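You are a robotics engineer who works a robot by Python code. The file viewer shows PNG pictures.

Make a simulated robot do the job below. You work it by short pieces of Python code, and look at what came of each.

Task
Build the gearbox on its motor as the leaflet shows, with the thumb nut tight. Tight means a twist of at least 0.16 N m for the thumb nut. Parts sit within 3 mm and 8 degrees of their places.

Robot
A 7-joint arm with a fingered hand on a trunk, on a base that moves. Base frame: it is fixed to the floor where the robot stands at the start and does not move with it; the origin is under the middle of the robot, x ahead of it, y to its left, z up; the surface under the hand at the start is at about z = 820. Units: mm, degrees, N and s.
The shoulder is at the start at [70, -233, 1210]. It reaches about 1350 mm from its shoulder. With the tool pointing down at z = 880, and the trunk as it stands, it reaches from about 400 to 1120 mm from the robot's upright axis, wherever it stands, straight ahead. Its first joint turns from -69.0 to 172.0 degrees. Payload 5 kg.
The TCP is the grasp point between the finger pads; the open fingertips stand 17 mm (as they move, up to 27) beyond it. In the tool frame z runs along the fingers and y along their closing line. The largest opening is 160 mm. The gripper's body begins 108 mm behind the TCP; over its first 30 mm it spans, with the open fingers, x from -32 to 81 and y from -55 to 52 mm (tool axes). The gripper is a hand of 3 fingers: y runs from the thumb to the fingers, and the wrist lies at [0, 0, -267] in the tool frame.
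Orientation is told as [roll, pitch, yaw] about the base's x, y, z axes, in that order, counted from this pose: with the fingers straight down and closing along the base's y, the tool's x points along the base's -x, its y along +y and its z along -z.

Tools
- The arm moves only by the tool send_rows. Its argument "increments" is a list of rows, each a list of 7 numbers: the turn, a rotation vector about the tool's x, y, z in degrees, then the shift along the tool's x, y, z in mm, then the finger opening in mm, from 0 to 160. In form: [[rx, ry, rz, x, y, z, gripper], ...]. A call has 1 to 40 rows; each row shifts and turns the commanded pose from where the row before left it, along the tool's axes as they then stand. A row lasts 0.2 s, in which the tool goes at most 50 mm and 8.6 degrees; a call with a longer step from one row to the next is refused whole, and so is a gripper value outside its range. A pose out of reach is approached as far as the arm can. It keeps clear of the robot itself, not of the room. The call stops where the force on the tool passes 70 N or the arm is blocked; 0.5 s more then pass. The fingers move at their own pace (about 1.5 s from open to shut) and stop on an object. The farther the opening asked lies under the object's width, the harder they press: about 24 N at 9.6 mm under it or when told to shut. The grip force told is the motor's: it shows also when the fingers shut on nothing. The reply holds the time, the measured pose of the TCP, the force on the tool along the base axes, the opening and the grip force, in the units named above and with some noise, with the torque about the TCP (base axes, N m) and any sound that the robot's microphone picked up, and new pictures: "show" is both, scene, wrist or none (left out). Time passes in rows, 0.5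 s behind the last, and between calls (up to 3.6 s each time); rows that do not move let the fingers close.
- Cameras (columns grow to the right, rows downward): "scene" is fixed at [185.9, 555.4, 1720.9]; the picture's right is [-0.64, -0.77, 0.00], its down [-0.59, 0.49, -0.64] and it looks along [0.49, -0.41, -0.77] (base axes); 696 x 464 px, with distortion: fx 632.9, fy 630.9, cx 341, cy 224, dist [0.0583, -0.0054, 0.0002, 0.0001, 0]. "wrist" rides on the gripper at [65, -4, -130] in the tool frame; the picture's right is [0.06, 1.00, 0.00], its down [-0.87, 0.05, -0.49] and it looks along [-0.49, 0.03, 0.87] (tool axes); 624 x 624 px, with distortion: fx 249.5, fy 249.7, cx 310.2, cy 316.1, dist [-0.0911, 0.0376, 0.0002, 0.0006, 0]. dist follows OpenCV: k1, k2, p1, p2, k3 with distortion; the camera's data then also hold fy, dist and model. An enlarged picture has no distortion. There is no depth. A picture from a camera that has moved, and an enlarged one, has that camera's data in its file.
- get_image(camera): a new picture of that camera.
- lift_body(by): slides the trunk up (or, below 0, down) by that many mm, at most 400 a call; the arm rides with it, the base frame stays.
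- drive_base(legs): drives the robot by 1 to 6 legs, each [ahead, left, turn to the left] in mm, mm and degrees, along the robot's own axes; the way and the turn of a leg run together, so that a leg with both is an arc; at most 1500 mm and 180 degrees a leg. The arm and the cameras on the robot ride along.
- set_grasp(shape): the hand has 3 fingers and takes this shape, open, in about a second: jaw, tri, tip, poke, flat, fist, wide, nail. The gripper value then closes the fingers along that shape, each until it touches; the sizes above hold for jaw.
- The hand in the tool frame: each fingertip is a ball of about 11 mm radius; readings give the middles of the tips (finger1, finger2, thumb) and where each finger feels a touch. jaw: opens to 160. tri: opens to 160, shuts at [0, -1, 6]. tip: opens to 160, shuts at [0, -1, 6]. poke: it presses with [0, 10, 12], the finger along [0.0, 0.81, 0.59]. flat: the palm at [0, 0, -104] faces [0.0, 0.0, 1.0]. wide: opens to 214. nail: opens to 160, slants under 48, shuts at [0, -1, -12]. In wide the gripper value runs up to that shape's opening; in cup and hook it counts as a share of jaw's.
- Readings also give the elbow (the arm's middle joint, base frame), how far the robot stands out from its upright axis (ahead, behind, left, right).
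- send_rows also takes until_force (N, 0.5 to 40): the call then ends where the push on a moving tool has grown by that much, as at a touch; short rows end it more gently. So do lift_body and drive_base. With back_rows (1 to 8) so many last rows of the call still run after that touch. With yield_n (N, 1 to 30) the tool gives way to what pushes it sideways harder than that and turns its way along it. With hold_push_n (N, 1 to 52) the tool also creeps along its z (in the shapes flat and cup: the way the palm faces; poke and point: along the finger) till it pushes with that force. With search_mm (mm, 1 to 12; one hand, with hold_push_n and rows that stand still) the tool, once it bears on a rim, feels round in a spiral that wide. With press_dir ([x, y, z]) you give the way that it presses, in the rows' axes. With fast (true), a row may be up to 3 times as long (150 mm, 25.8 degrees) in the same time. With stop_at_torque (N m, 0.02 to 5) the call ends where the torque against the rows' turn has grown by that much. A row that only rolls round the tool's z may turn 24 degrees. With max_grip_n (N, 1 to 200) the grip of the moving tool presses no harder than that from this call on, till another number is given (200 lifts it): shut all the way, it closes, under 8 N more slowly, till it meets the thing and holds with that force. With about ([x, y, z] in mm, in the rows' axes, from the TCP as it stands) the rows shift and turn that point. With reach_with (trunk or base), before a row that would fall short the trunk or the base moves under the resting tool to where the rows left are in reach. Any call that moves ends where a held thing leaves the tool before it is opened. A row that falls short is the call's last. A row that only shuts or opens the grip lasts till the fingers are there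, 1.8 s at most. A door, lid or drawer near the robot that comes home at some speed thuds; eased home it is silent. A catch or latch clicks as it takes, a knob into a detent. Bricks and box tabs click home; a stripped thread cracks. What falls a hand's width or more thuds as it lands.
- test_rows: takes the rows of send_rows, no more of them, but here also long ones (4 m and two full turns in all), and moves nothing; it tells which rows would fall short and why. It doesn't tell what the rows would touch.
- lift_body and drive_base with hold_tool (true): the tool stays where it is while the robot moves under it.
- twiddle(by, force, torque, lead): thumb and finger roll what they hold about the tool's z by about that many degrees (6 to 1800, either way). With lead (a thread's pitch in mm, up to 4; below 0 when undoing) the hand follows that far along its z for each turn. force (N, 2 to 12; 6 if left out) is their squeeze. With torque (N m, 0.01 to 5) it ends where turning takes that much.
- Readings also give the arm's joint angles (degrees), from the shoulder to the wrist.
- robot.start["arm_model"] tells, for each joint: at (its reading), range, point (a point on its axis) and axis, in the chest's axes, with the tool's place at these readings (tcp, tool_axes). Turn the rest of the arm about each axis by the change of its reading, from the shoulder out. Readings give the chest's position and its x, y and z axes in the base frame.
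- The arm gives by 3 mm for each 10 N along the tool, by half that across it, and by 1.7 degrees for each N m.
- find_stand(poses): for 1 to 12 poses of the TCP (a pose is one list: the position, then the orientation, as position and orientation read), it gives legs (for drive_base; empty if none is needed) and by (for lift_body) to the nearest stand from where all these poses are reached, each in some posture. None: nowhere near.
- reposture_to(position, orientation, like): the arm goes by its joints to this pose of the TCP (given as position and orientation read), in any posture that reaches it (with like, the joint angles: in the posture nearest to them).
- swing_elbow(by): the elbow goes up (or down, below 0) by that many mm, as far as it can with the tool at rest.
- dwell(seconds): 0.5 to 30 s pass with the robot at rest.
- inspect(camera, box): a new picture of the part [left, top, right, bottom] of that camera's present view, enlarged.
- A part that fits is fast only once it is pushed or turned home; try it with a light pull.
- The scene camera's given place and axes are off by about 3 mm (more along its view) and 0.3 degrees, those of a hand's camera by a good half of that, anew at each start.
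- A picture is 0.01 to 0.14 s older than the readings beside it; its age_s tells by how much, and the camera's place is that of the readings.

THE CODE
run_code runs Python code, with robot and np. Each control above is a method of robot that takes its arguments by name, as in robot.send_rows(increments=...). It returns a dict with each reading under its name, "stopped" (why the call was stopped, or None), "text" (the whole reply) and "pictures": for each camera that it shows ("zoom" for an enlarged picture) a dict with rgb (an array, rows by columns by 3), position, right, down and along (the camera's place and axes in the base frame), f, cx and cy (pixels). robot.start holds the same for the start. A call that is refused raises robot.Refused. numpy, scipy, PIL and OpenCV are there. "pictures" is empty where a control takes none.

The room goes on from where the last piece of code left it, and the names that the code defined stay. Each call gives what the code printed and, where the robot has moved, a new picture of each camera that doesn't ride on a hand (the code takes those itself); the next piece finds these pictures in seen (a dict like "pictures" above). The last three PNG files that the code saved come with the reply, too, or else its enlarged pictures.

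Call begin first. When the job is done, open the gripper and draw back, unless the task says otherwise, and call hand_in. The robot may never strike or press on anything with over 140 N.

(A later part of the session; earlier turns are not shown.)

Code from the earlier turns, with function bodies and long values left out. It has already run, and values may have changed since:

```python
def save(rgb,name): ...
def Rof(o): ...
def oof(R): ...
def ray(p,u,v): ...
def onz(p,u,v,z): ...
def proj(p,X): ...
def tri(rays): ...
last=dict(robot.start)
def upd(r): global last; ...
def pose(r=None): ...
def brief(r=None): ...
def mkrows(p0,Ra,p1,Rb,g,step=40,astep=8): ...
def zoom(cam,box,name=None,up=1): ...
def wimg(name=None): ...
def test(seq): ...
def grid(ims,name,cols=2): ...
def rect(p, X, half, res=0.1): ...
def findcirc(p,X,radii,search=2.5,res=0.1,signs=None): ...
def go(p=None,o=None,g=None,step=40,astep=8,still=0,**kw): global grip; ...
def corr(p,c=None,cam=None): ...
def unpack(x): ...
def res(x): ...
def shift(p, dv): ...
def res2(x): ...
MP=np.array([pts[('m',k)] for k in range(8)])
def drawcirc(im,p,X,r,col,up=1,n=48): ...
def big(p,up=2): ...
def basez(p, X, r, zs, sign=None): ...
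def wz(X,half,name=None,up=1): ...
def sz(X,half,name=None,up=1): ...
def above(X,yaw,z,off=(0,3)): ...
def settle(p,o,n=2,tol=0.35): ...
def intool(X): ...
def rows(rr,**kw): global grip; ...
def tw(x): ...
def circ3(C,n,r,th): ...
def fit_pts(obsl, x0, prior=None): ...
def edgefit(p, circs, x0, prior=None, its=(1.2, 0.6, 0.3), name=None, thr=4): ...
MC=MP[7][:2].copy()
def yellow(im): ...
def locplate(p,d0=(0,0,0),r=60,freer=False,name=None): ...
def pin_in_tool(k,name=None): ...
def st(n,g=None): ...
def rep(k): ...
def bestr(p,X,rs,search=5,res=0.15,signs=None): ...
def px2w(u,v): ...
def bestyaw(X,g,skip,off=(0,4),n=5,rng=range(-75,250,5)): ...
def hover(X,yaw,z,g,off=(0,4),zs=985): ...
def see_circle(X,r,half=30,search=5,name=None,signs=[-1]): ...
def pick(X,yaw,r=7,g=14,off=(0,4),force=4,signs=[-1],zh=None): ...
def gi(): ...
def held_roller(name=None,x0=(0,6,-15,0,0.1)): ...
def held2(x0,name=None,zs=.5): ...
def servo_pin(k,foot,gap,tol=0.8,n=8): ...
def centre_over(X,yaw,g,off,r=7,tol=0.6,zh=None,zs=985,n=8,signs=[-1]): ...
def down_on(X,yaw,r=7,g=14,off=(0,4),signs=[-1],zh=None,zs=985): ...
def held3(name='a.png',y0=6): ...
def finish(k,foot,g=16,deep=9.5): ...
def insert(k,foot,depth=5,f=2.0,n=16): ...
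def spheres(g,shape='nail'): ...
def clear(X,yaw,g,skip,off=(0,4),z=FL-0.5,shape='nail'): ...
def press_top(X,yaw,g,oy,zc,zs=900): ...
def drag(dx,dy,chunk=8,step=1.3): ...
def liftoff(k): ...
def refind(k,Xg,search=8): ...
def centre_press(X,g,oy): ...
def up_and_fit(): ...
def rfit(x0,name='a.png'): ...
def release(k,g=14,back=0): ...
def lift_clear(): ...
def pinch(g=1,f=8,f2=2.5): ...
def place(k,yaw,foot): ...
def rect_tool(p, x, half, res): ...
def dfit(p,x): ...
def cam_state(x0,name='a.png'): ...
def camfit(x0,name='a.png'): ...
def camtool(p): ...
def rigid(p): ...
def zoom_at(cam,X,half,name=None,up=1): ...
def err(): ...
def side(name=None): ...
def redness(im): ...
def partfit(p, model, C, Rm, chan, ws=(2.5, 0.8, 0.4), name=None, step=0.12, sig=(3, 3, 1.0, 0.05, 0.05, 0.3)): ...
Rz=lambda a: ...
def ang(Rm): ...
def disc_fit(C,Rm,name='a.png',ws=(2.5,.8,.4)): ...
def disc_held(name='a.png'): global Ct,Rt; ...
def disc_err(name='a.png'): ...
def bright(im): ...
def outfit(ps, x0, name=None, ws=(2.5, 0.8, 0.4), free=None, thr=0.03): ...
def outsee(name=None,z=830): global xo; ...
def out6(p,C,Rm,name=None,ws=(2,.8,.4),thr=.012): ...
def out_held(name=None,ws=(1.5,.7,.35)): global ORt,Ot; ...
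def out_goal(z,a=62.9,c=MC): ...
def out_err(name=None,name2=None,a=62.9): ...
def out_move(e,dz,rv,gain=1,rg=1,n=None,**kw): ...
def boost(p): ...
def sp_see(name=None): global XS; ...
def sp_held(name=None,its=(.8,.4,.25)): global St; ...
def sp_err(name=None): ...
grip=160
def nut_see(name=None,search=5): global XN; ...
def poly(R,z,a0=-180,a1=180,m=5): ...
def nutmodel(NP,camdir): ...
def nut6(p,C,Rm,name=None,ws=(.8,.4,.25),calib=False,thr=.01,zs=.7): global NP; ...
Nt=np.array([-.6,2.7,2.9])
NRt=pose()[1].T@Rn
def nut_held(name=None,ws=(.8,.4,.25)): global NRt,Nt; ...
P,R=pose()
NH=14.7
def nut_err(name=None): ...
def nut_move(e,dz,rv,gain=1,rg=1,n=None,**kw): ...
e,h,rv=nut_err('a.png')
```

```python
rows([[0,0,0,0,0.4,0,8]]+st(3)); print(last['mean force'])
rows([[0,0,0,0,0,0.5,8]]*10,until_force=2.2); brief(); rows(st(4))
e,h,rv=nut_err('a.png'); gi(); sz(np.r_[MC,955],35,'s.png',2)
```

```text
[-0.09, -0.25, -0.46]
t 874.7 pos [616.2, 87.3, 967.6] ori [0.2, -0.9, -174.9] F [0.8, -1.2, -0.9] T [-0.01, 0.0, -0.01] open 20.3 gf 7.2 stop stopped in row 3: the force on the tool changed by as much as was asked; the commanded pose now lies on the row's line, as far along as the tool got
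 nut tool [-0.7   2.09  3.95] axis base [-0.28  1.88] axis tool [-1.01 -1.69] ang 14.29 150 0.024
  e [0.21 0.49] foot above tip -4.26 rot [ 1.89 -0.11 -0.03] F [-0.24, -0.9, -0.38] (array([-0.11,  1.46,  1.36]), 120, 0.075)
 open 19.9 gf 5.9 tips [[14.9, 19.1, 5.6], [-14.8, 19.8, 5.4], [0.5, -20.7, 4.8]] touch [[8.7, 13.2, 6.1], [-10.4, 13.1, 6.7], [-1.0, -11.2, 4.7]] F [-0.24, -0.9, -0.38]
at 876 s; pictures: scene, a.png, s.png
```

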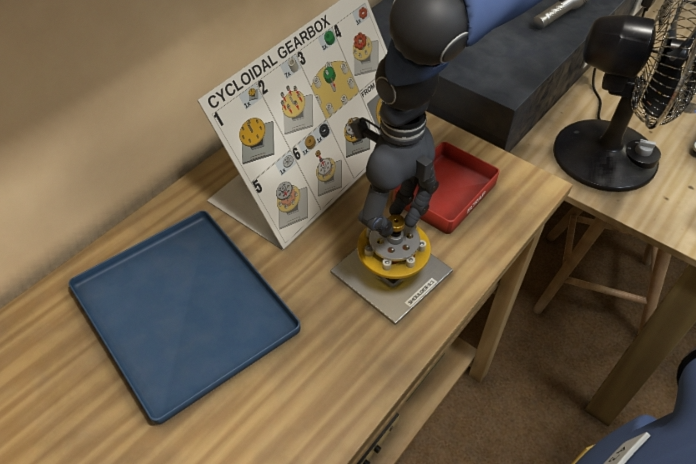

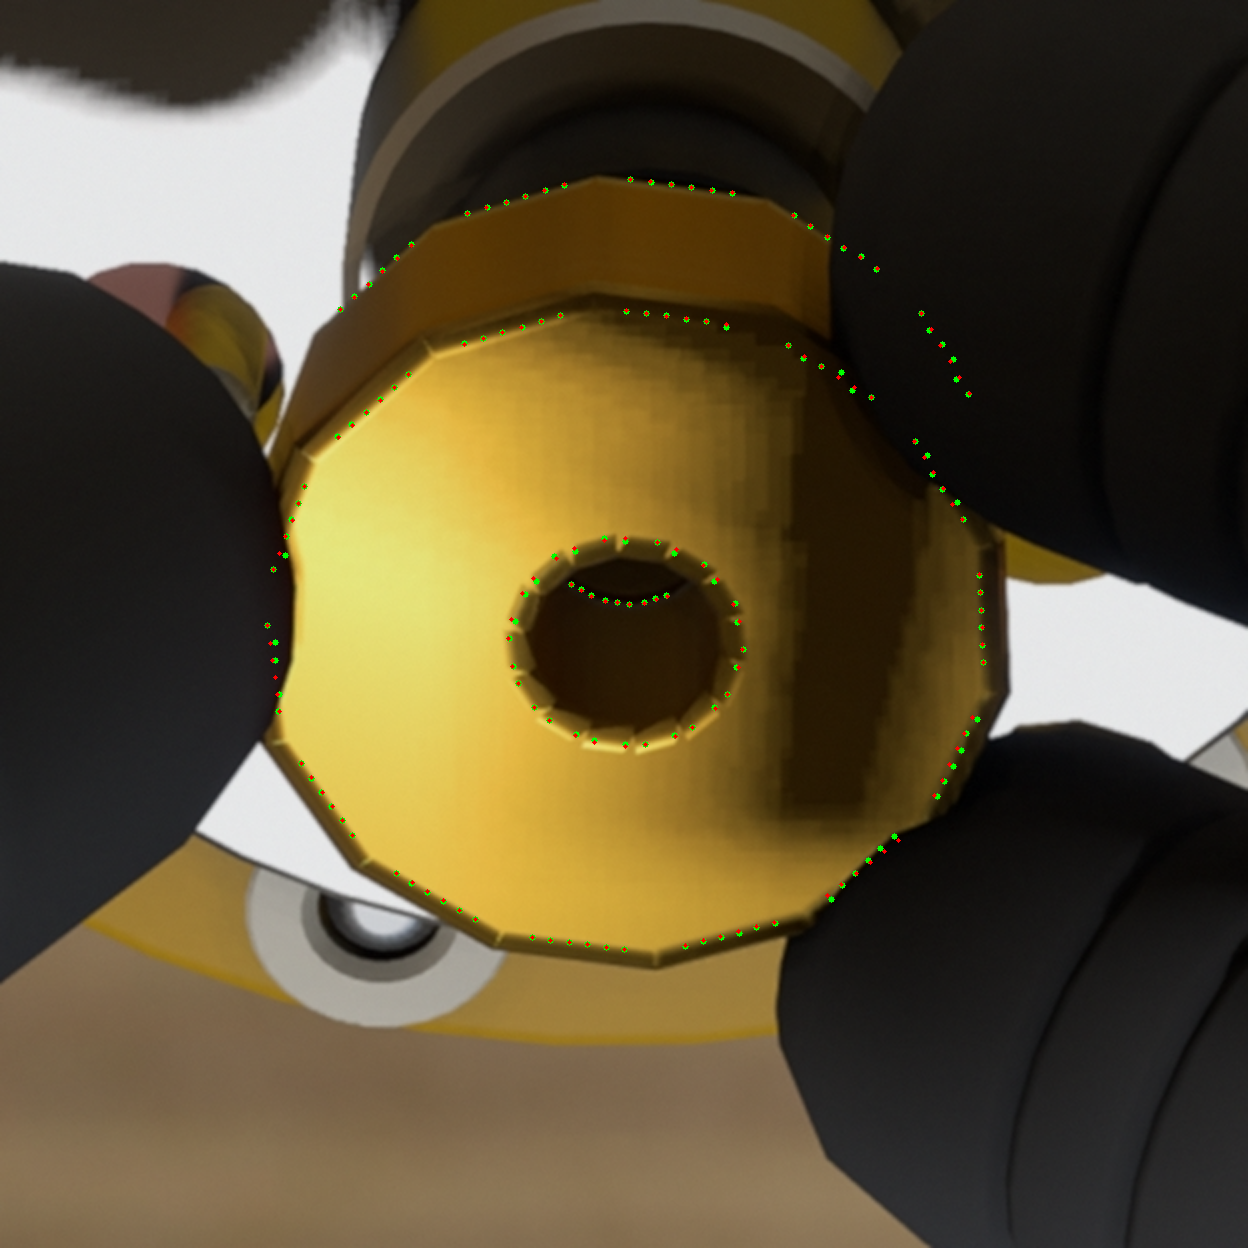

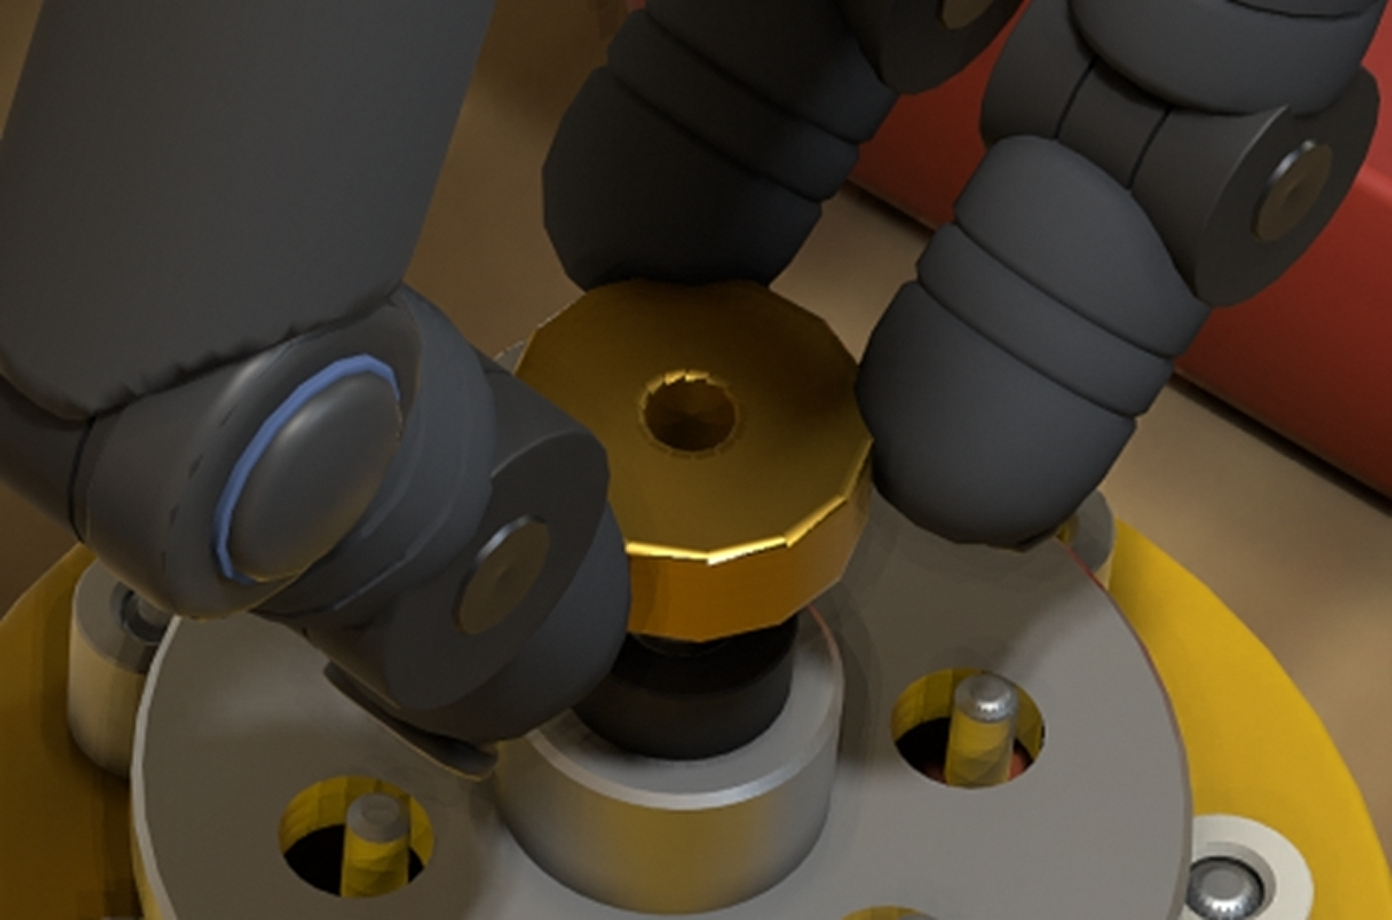

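```python
rows([[0,0,0,0,0.4,0,8]]+st(3)); print(last['mean force'])
for it in range(5):
    rows([[0,0,0,0,0,0.5,8]]*2+st(5))
    e,h,rv=nut_err('a.png')
    if last['mean force'][2]>0.6: break
gi(); sz(np.r_[MC,955],35,'s.png',2)
```

```text
[-0.56, -0.42, -0.86]
 nut tool [-0.77  2.07  4.05] axis base [-0.09  1.98] axis tool [-0.82 -1.78] ang 14.61 149 0.015
  e [0.12 0.39] foot above tip -5.65 rot [ 1.98  0.08 -0.03] F [-0.14, -0.89, -0.47] (array([-0.84,  0.84, -0.05]), 119, 0.068)
 nut tool [-0.58  2.32  4.08] axis base [1.27 0.96] axis tool [ 0.45 -0.64] ang 14.08 149 0.017
  e [0.15 0.49] foot above tip -5.62 rot [ 0.84  1.35 -0.01] F [0.1, -0.54, -0.62] (array([-0.84,  0.87, -0.12]), 119, 0.076)
 nut tool [-0.63  2.36  3.65] axis base [1.2  1.21] axis tool [ 0.4 -0.9] ang 14.3 148 0.022
  e [0.34 0.52] foot above tip -6.96 rot [ 1.1   1.3  -0.01] F [-0.11, -0.74, -0.52] (array([-0.07,  0.74, -0.45]), 118, 0.085)
 nut tool [-0.63  2.49  3.66] axis base [1.05 1.1 ] axis tool [ 0.25 -0.8 ] ang 14.44 149 0.02
  e [0.34 0.2 ] foot above tip -8.0 rot [ 1.    1.15 -0.01] F [-0.1, -1.13, -0.4] (array([-1.35,  2.47, -1.11]), 118, 0.083)
 nut tool [-0.71  2.6   3.89] axis base [0.61 0.77] axis tool [-0.22 -0.51] ang 14.22 146 0.027
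  e [ 0.43 -0.14] foot above tip -9.44 rot [ 0.71  0.68 -0.01] F [-0.23, -1.59, 0.21] (array([-0.15,  2.78,  0.08]), 116, 0.057)
 open 19.3 gf 5.9 tips [[15.3, 18.7, 5.9], [-14.8, 19.8, 5.4], [-0.5, -19.6, 4.1]] touch [[8.4, 13.2, 7.0], [-9.6, 14.1, 5.8], [-1.0, -9.9, 4.1]] F [-0.23, -1.59, 0.21]
at 884 s; pictures: scene, a.png, s.png
```

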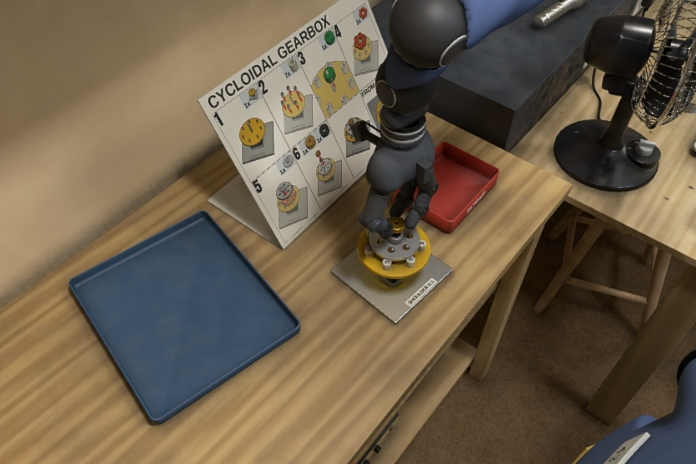

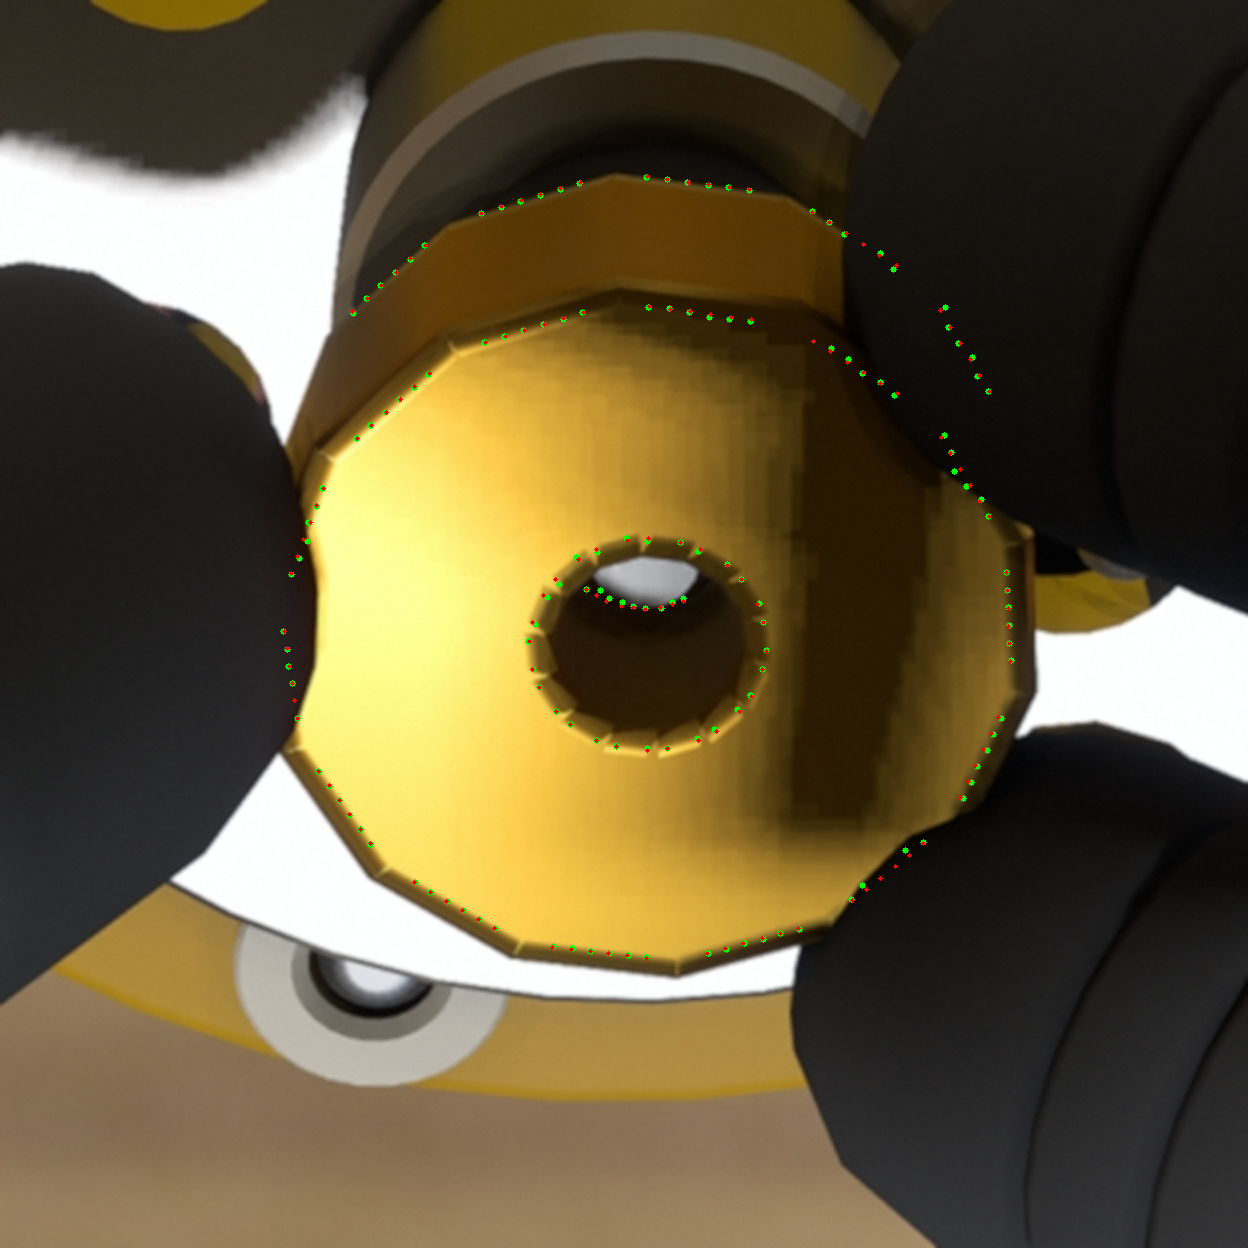

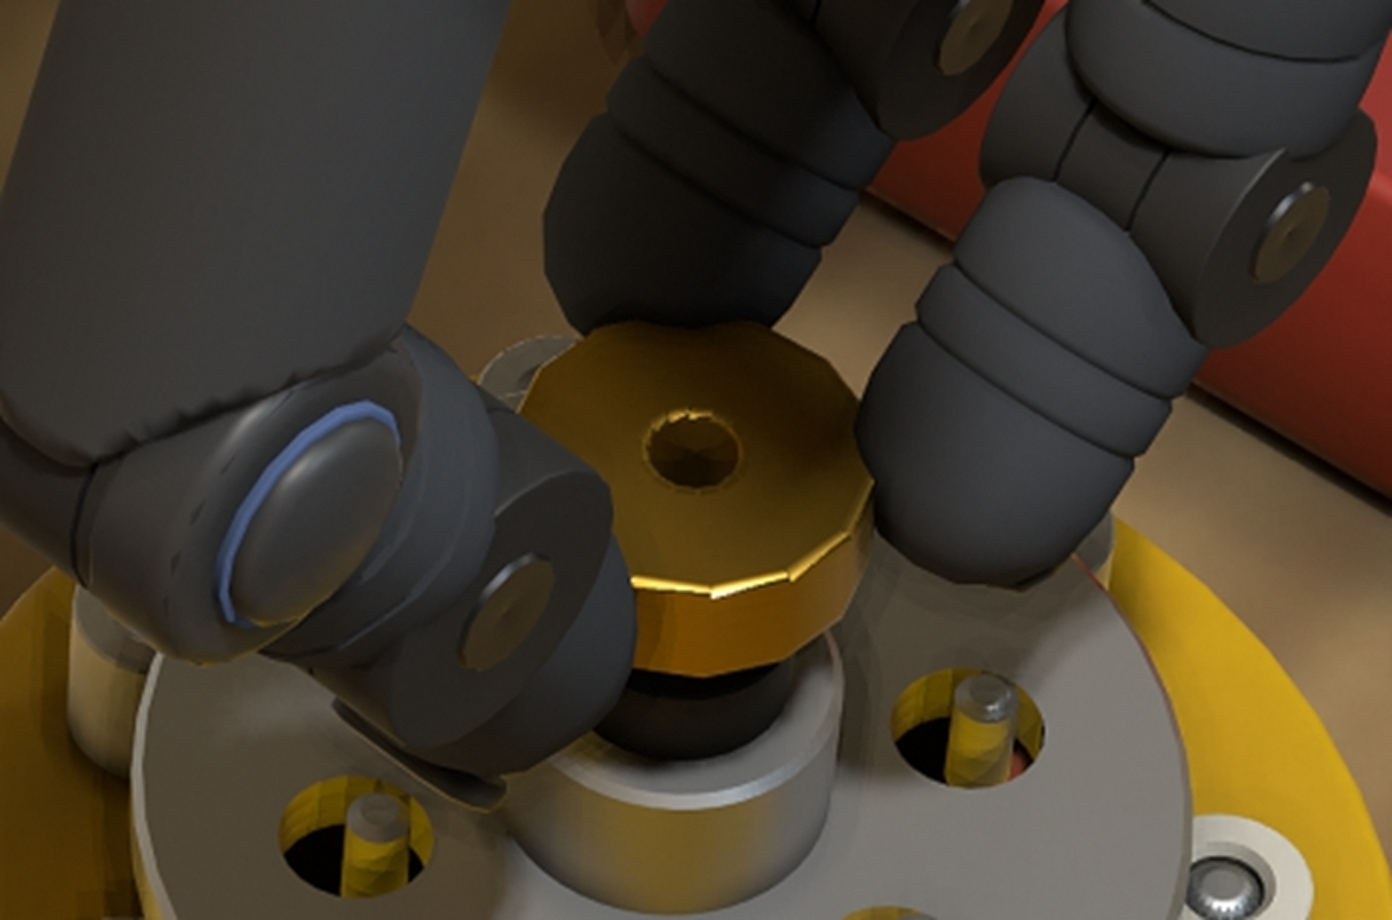

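```python
rows([[0,0,0,0,0.3,0,8]]+st(3)); print(last['mean force'])
for it in range(4):
    rows([[0,0,0,0,0,0.4,8]]*2+st(5))
    e,h,rv=nut_err('a.png')
    if last['mean force'][2]>1.5: break
gi(); print(last['text']); sz(np.r_[MC,955],35,'s.png',2)
```

```text
[-1.38, -0.45, 1.35]
 nut tool [-0.89  2.39  3.81] axis base [0.5  0.88] axis tool [-0.32 -0.63] ang 14.31 148 0.026
  e [ 0.38 -0.11] foot above tip -9.33 rot [ 0.83  0.58 -0.01] F [-1.13, -0.13, 1.2] (array([-0.07,  2.72,  0.07]), 117, 0.064)
 nut tool [-0.95  2.16  2.89] axis base [0.65 0.85] axis tool [-0.27 -0.59] ang 14.52 147 0.023
  e [ 0.27 -0.18] foot above tip -9.29 rot [ 0.79  0.73 -0.01] F [-1.78, -0.1, 2.18] (array([-0.89,  1.61,  0.75]), 117, 0.058)
 open 20.6 gf 8.0 tips [[15.2, 19.0, 4.9], [-14.8, 19.8, 5.4], [0.4, -20.6, 3.7]] touch [[9.0, 12.6, 4.6], [-10.5, 12.5, 5.4], [-1.3, -11.1, 4.3]] F [-1.78, -0.1, 2.18]
time_s: 888.0
position: [615.9, 86.7, 961.0]
orientation: [0.2, -1.0, -174.9]
contact_force: [-2.1, 0.0, 2.7]
mean force: [-1.78, -0.1, 2.18]
torque: [-0.02, 0.05, -0.02]
opening: 20.6
gripper_force: 8.0
shape: tip
fingertips: [[15.2, 19.0, 4.9], [-14.8, 19.8, 5.4], [0.4, -20.6, 3.7]]
touch: [[9.0, 12.6, 4.6], [-10.5, 12.5, 5.4], [-1.3, -11.1, 4.3]]
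joint angles: [132.5, 51.4, -127.8, 134.8, -70.8, 16.5, -95.1]
elbow: [514.1, -305.0, 1447.0]
joints allow a turn about the tool's z of: [260.0, -70.0]
trunk travel left (down, up): [-602.0, 338.0]
robot x, y, heading: [16.2, 252.0, 12.6]
stands out: [639.0, 280.0, 280.0, 755.0]
chest position: [25.2, 247.0, 1212.0]
chest axes: [[0.9759, 0.218, -0.0031], [-0.218, 0.9759, 0.0045], [0.004, -0.0037, 1.0]]
stops so far: 1
at 888 s; pictures: scene, a.png, s.png
```

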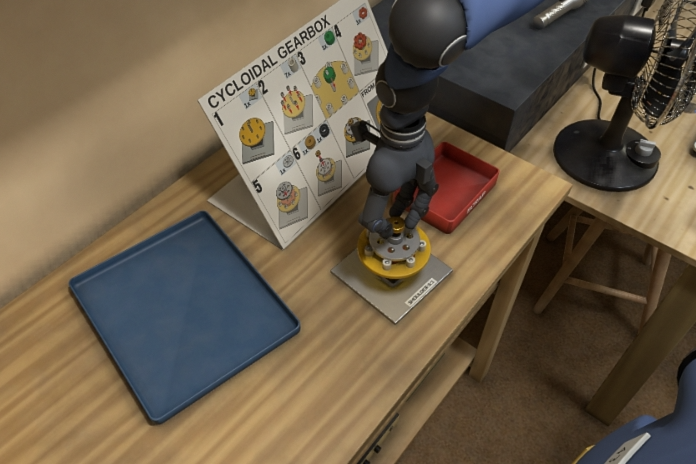

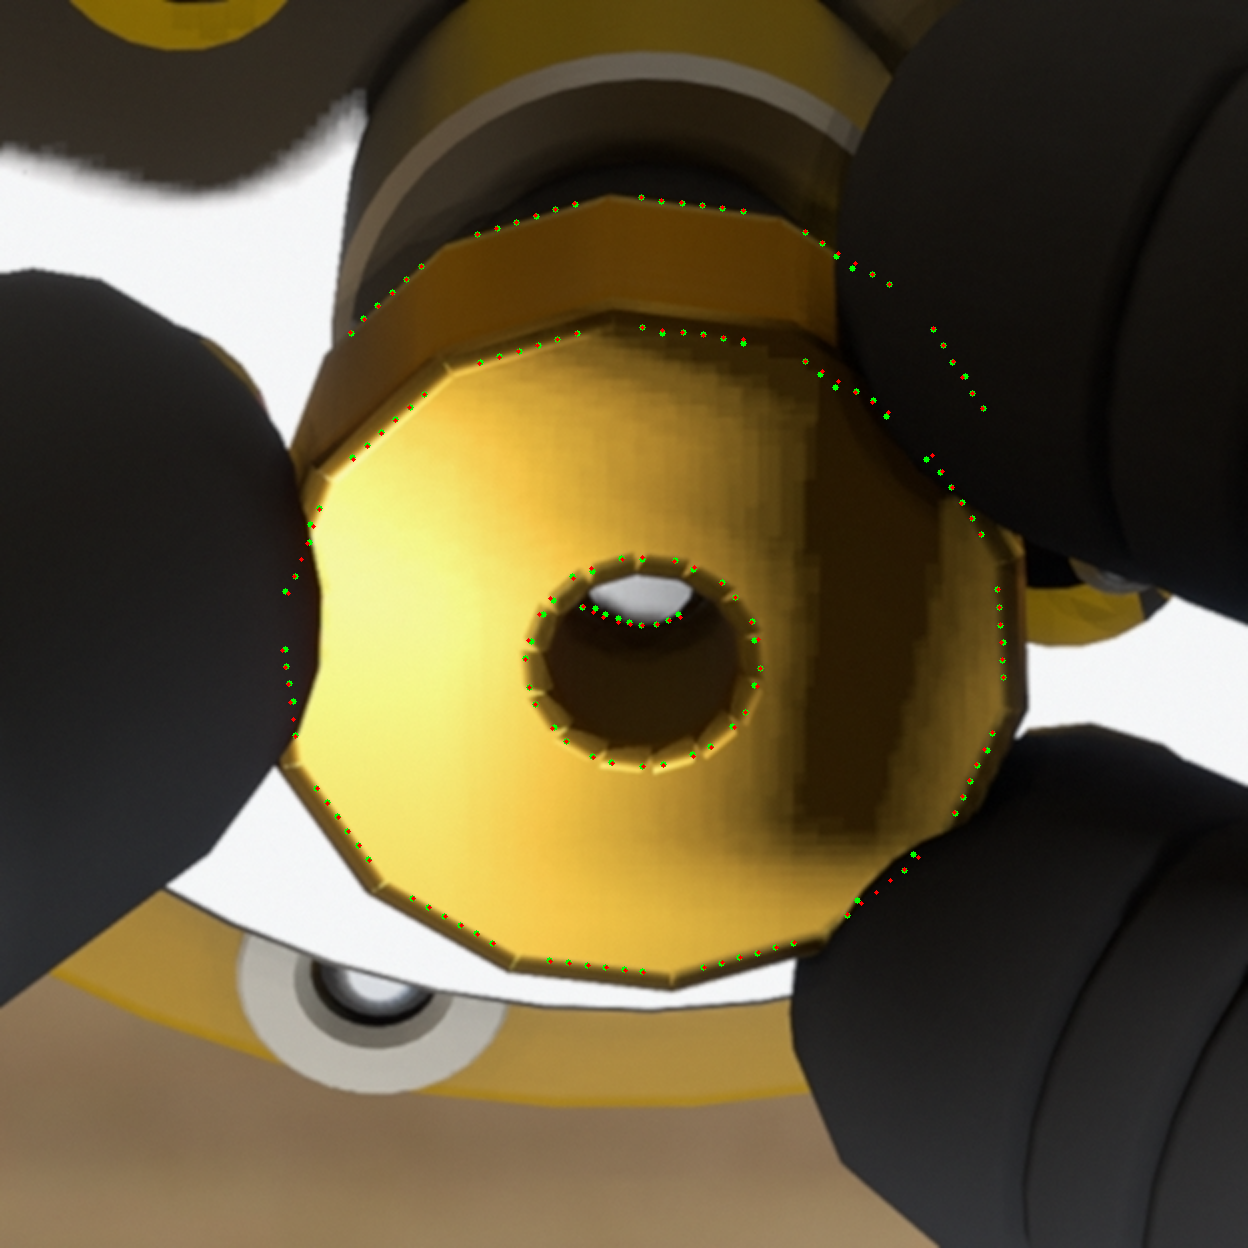

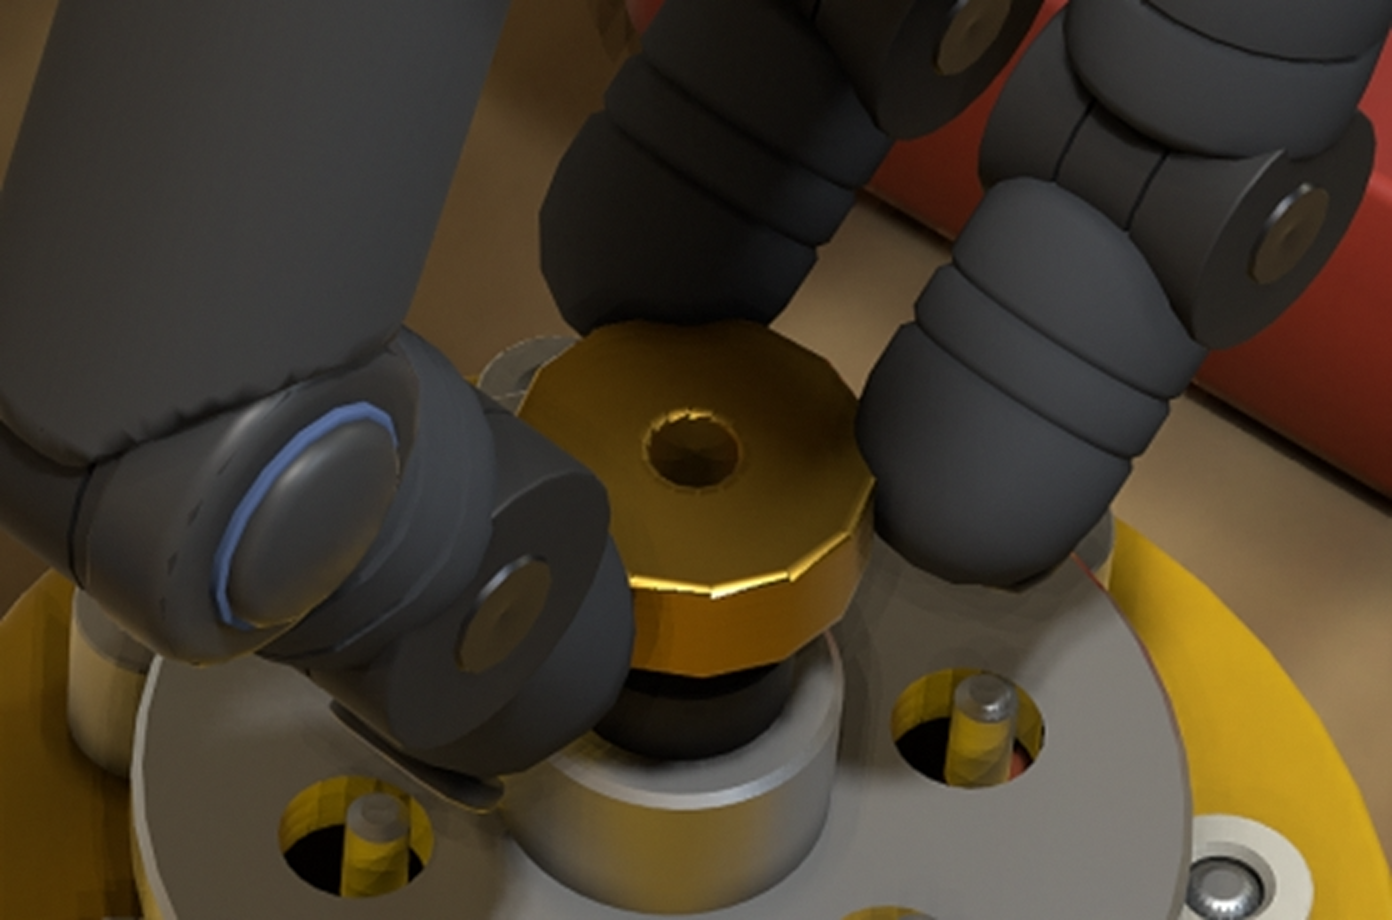

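```python
def nut_z(name=None):
    C,Rm=nut_held(name);t,d=pin_in_tool(7);X=C-d[0];print('   nut top',X,'rel tip',round(X[2]-MP[7][2],2),d[1:]);return X
def Ft(): return pose()[1].T@np.array(last.get('mean force') or last['contact_force'])
def turn(a,step=10,dzper=1.0,tq=0.1,ease=True):
    n=int(np.ceil(abs(a)/step));F=Ft();c=np.clip(F[:2]*.15,-.5,.5) if ease else [0,0]
    r=rows([[0,0,a/n,c[0]/n,c[1]/n,dzper*a/360/n,grip]]*n+st(4),about=[float(Nt[0]),float(Nt[1]),6.],stop_at_torque=tq);brief();print('   Ftool',Ft());return r
for k in range(2):
    r=turn(60); nut_z('a.png')
    if r['stopped']: break
```

```text
t 890.1 pos [618.5, 85.4, 960.9] ori [0.5, -0.6, 125.2] F [1.0, -2.0, 1.6] T [-0.04, 0.0, 0.02] open 20.0 gf 8.1 stop None
   Ftool [ 1.72  0.56 -2.  ]
 nut tool [0.02 1.95 0.76] axis base [-1.9   0.74] axis tool [-2.3   1.63] ang -45.46 142 0.055
   nut top [616.3   82.5  959.68] rel tip 7.7 (116, 0.072)
t 892.2 pos [618.2, 82.8, 960.5] ori [0.5, 0.3, 64.7] F [0.6, -3.6, 2.2] T [-0.02, -0.01, 0.02] open 20.0 gf 7.8 stop None
   Ftool [ 2.8  -2.21 -1.63]
 nut tool [ 0.6   1.91 -0.67] axis base [0.35 4.58] axis tool [-3.99  2.14] ang -104.46 146 0.041
   nut top [615.17  82.4  960.93] rel tip 8.95 (115, 0.108)
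at 892 s; pictures: scene, a.png
```

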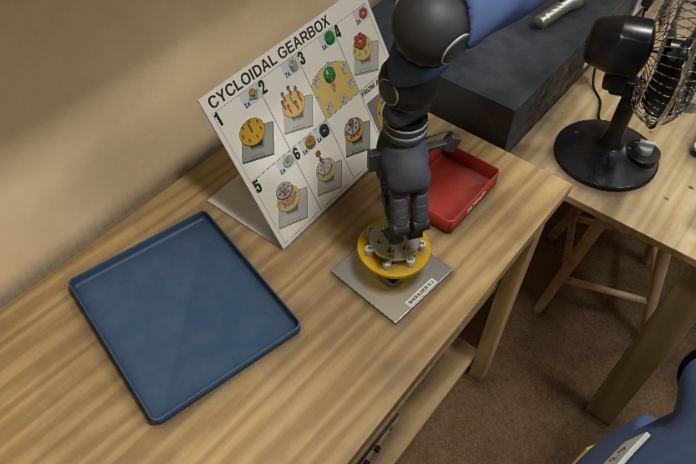

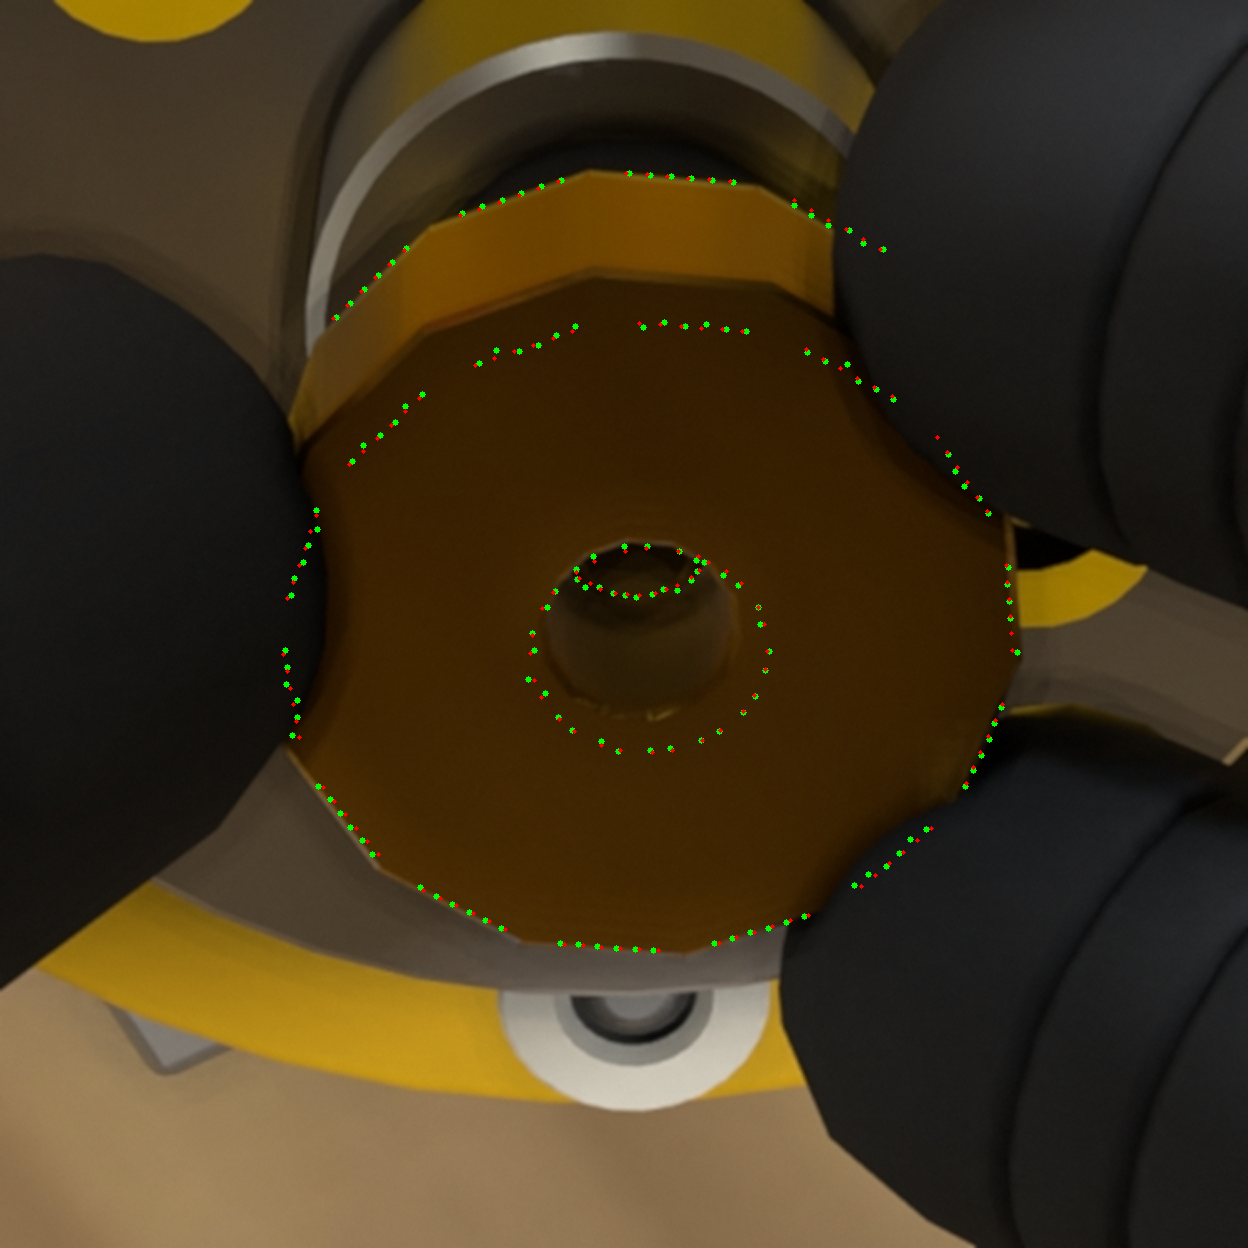

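```python
Nt=np.array([-.3,2.2,3.0])
rows([[0,0,0,0.5,-0.4,0,8]]+st(3));print(Ft())
for k in range(3):
    r=turn(40)
    if r['stopped']: break
print(last['text'])
```

```text
[ 1.44  0.21 -1.7 ]
t 895.2 pos [617.0, 82.1, 959.8] ori [0.4, 0.5, 25.1] F [1.1, -1.1, 1.5] T [0.02, 0.0, -0.02] open 20.0 gf 5.2 stop None
   Ftool [ 0.08 -0.86 -0.62]
t 896.9 pos [615.1, 82.2, 959.9] ori [0.0, 0.8, -14.9] F [-1.8, -0.9, -0.1] T [0.03, -0.02, 0.02] open 20.1 gf 5.4 stop None
   Ftool [ 0.45 -1.41 -0.39]
t 898.8 pos [614.3, 82.8, 959.5] ori [-0.6, 0.4, -55.3] F [-2.1, -1.5, -1.3] T [0.02, 0.0, 0.0] open 19.2 gf 7.9 stop None
   Ftool [ 0.18 -2.33  0.52]
time_s: 898.8
position: [614.3, 82.8, 959.5]
orientation: [-0.6, 0.4, -55.3]
contact_force: [-2.1, -1.5, -1.3]
mean force: [-2.02, -1.18, -0.49]
torque: [0.02, 0.0, 0.0]
opening: 19.2
gripper_force: 7.9
shape: tip
fingertips: [[15.6, 17.6, 5.2], [-15.6, 19.2, 5.8], [0.1, -20.2, 4.9]]
touch: [[8.2, 13.1, 4.4], [-9.5, 12.9, 6.0], [-0.2, -11.6, 5.0]]
joint angles: [129.2, 53.5, -123.1, 135.1, -74.3, 16.1, 144.9]
elbow: [520.8, -321.4, 1422.8]
joints allow a turn about the tool's z of: [20.0, -310.0]
trunk travel left (down, up): [-602.0, 338.0]
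robot x, y, heading: [16.2, 252.0, 12.6]
stands out: [618.0, 280.0, 280.0, 766.0]
chest position: [24.6, 247.7, 1211.4]
chest axes: [[0.9759, 0.218, -0.0031], [-0.218, 0.9759, 0.0046], [0.0041, -0.0039, 1.0]]
stops so far: 1
at 899 s; pictures: scene
```

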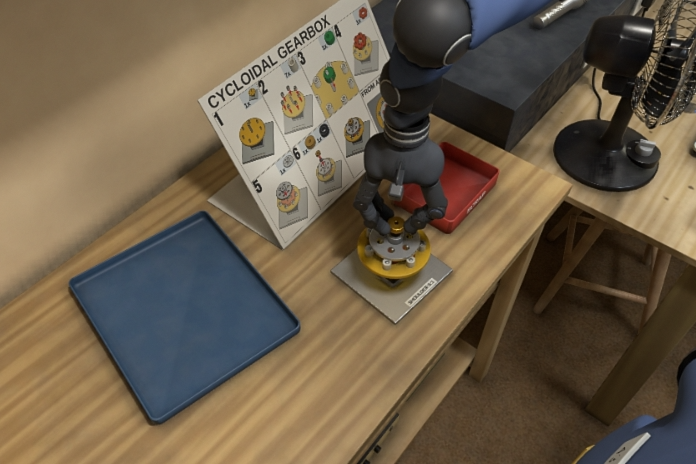

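```python
rows(st(4,36)); gi()
rows([[0,0,-20,0,0,0,36]]*12+st(3),about=[-.5,1.5,6.]); brief()
def nut_find(name='a.png',z=957):
    # nut seen from yaw 185: try the 14-gon's phase
    global Nt,NRt
    t,d=pin_in_tool(7);C0=np.r_[MC+[.2,-.2],z]+d[0];p=wz(C0,22);best=None
    for a in np.arange(0,25.7,3.2):
        C,Rm,n,e=nut6(p,C0,Rz(a),None,ws=(1.,.5,.25),zs=1.5)
        if best is None or e<best[3]:best=(C,Rm,n,e)
    C,Rm,n,e=nut6(p,best[0],best[1],name,ws=(.5,.25),zs=1.5);Nt,NRt=intool(C),pose()[1].T@Rm
    print(' nut top',C-d[0],'tool',Nt,'tilt',np.degrees(Rm[:2,2]),'phase',round(ang(Rm)%(360/14),2),n,e);return C-d[0]
nut_find(); sz(np.r_[MC,955],35,'s.png',2)
```

```text
open 34.7 gf 0.1 tips [[14.7, 28.0, 7.4], [-14.6, 28.2, 7.3], [-0.7, -30.7, 4.7]] touch None F [-0.51, -0.32, 0.11]
t 903.8 pos [614.8, 85.2, 960.5] ori [0.0, -0.7, -175.0] F [0.6, 0.8, -0.6] T [-0.01, 0.0, -0.03] open 35.0 gf 0.1 stop None
 nut top [617.09  82.69 959.41] tool [ 1.71 -0.29 -0.23] tilt [ 3.77 -1.01] phase 8.33 145 0.037
at 904 s; pictures: scene, a.png, s.png
```

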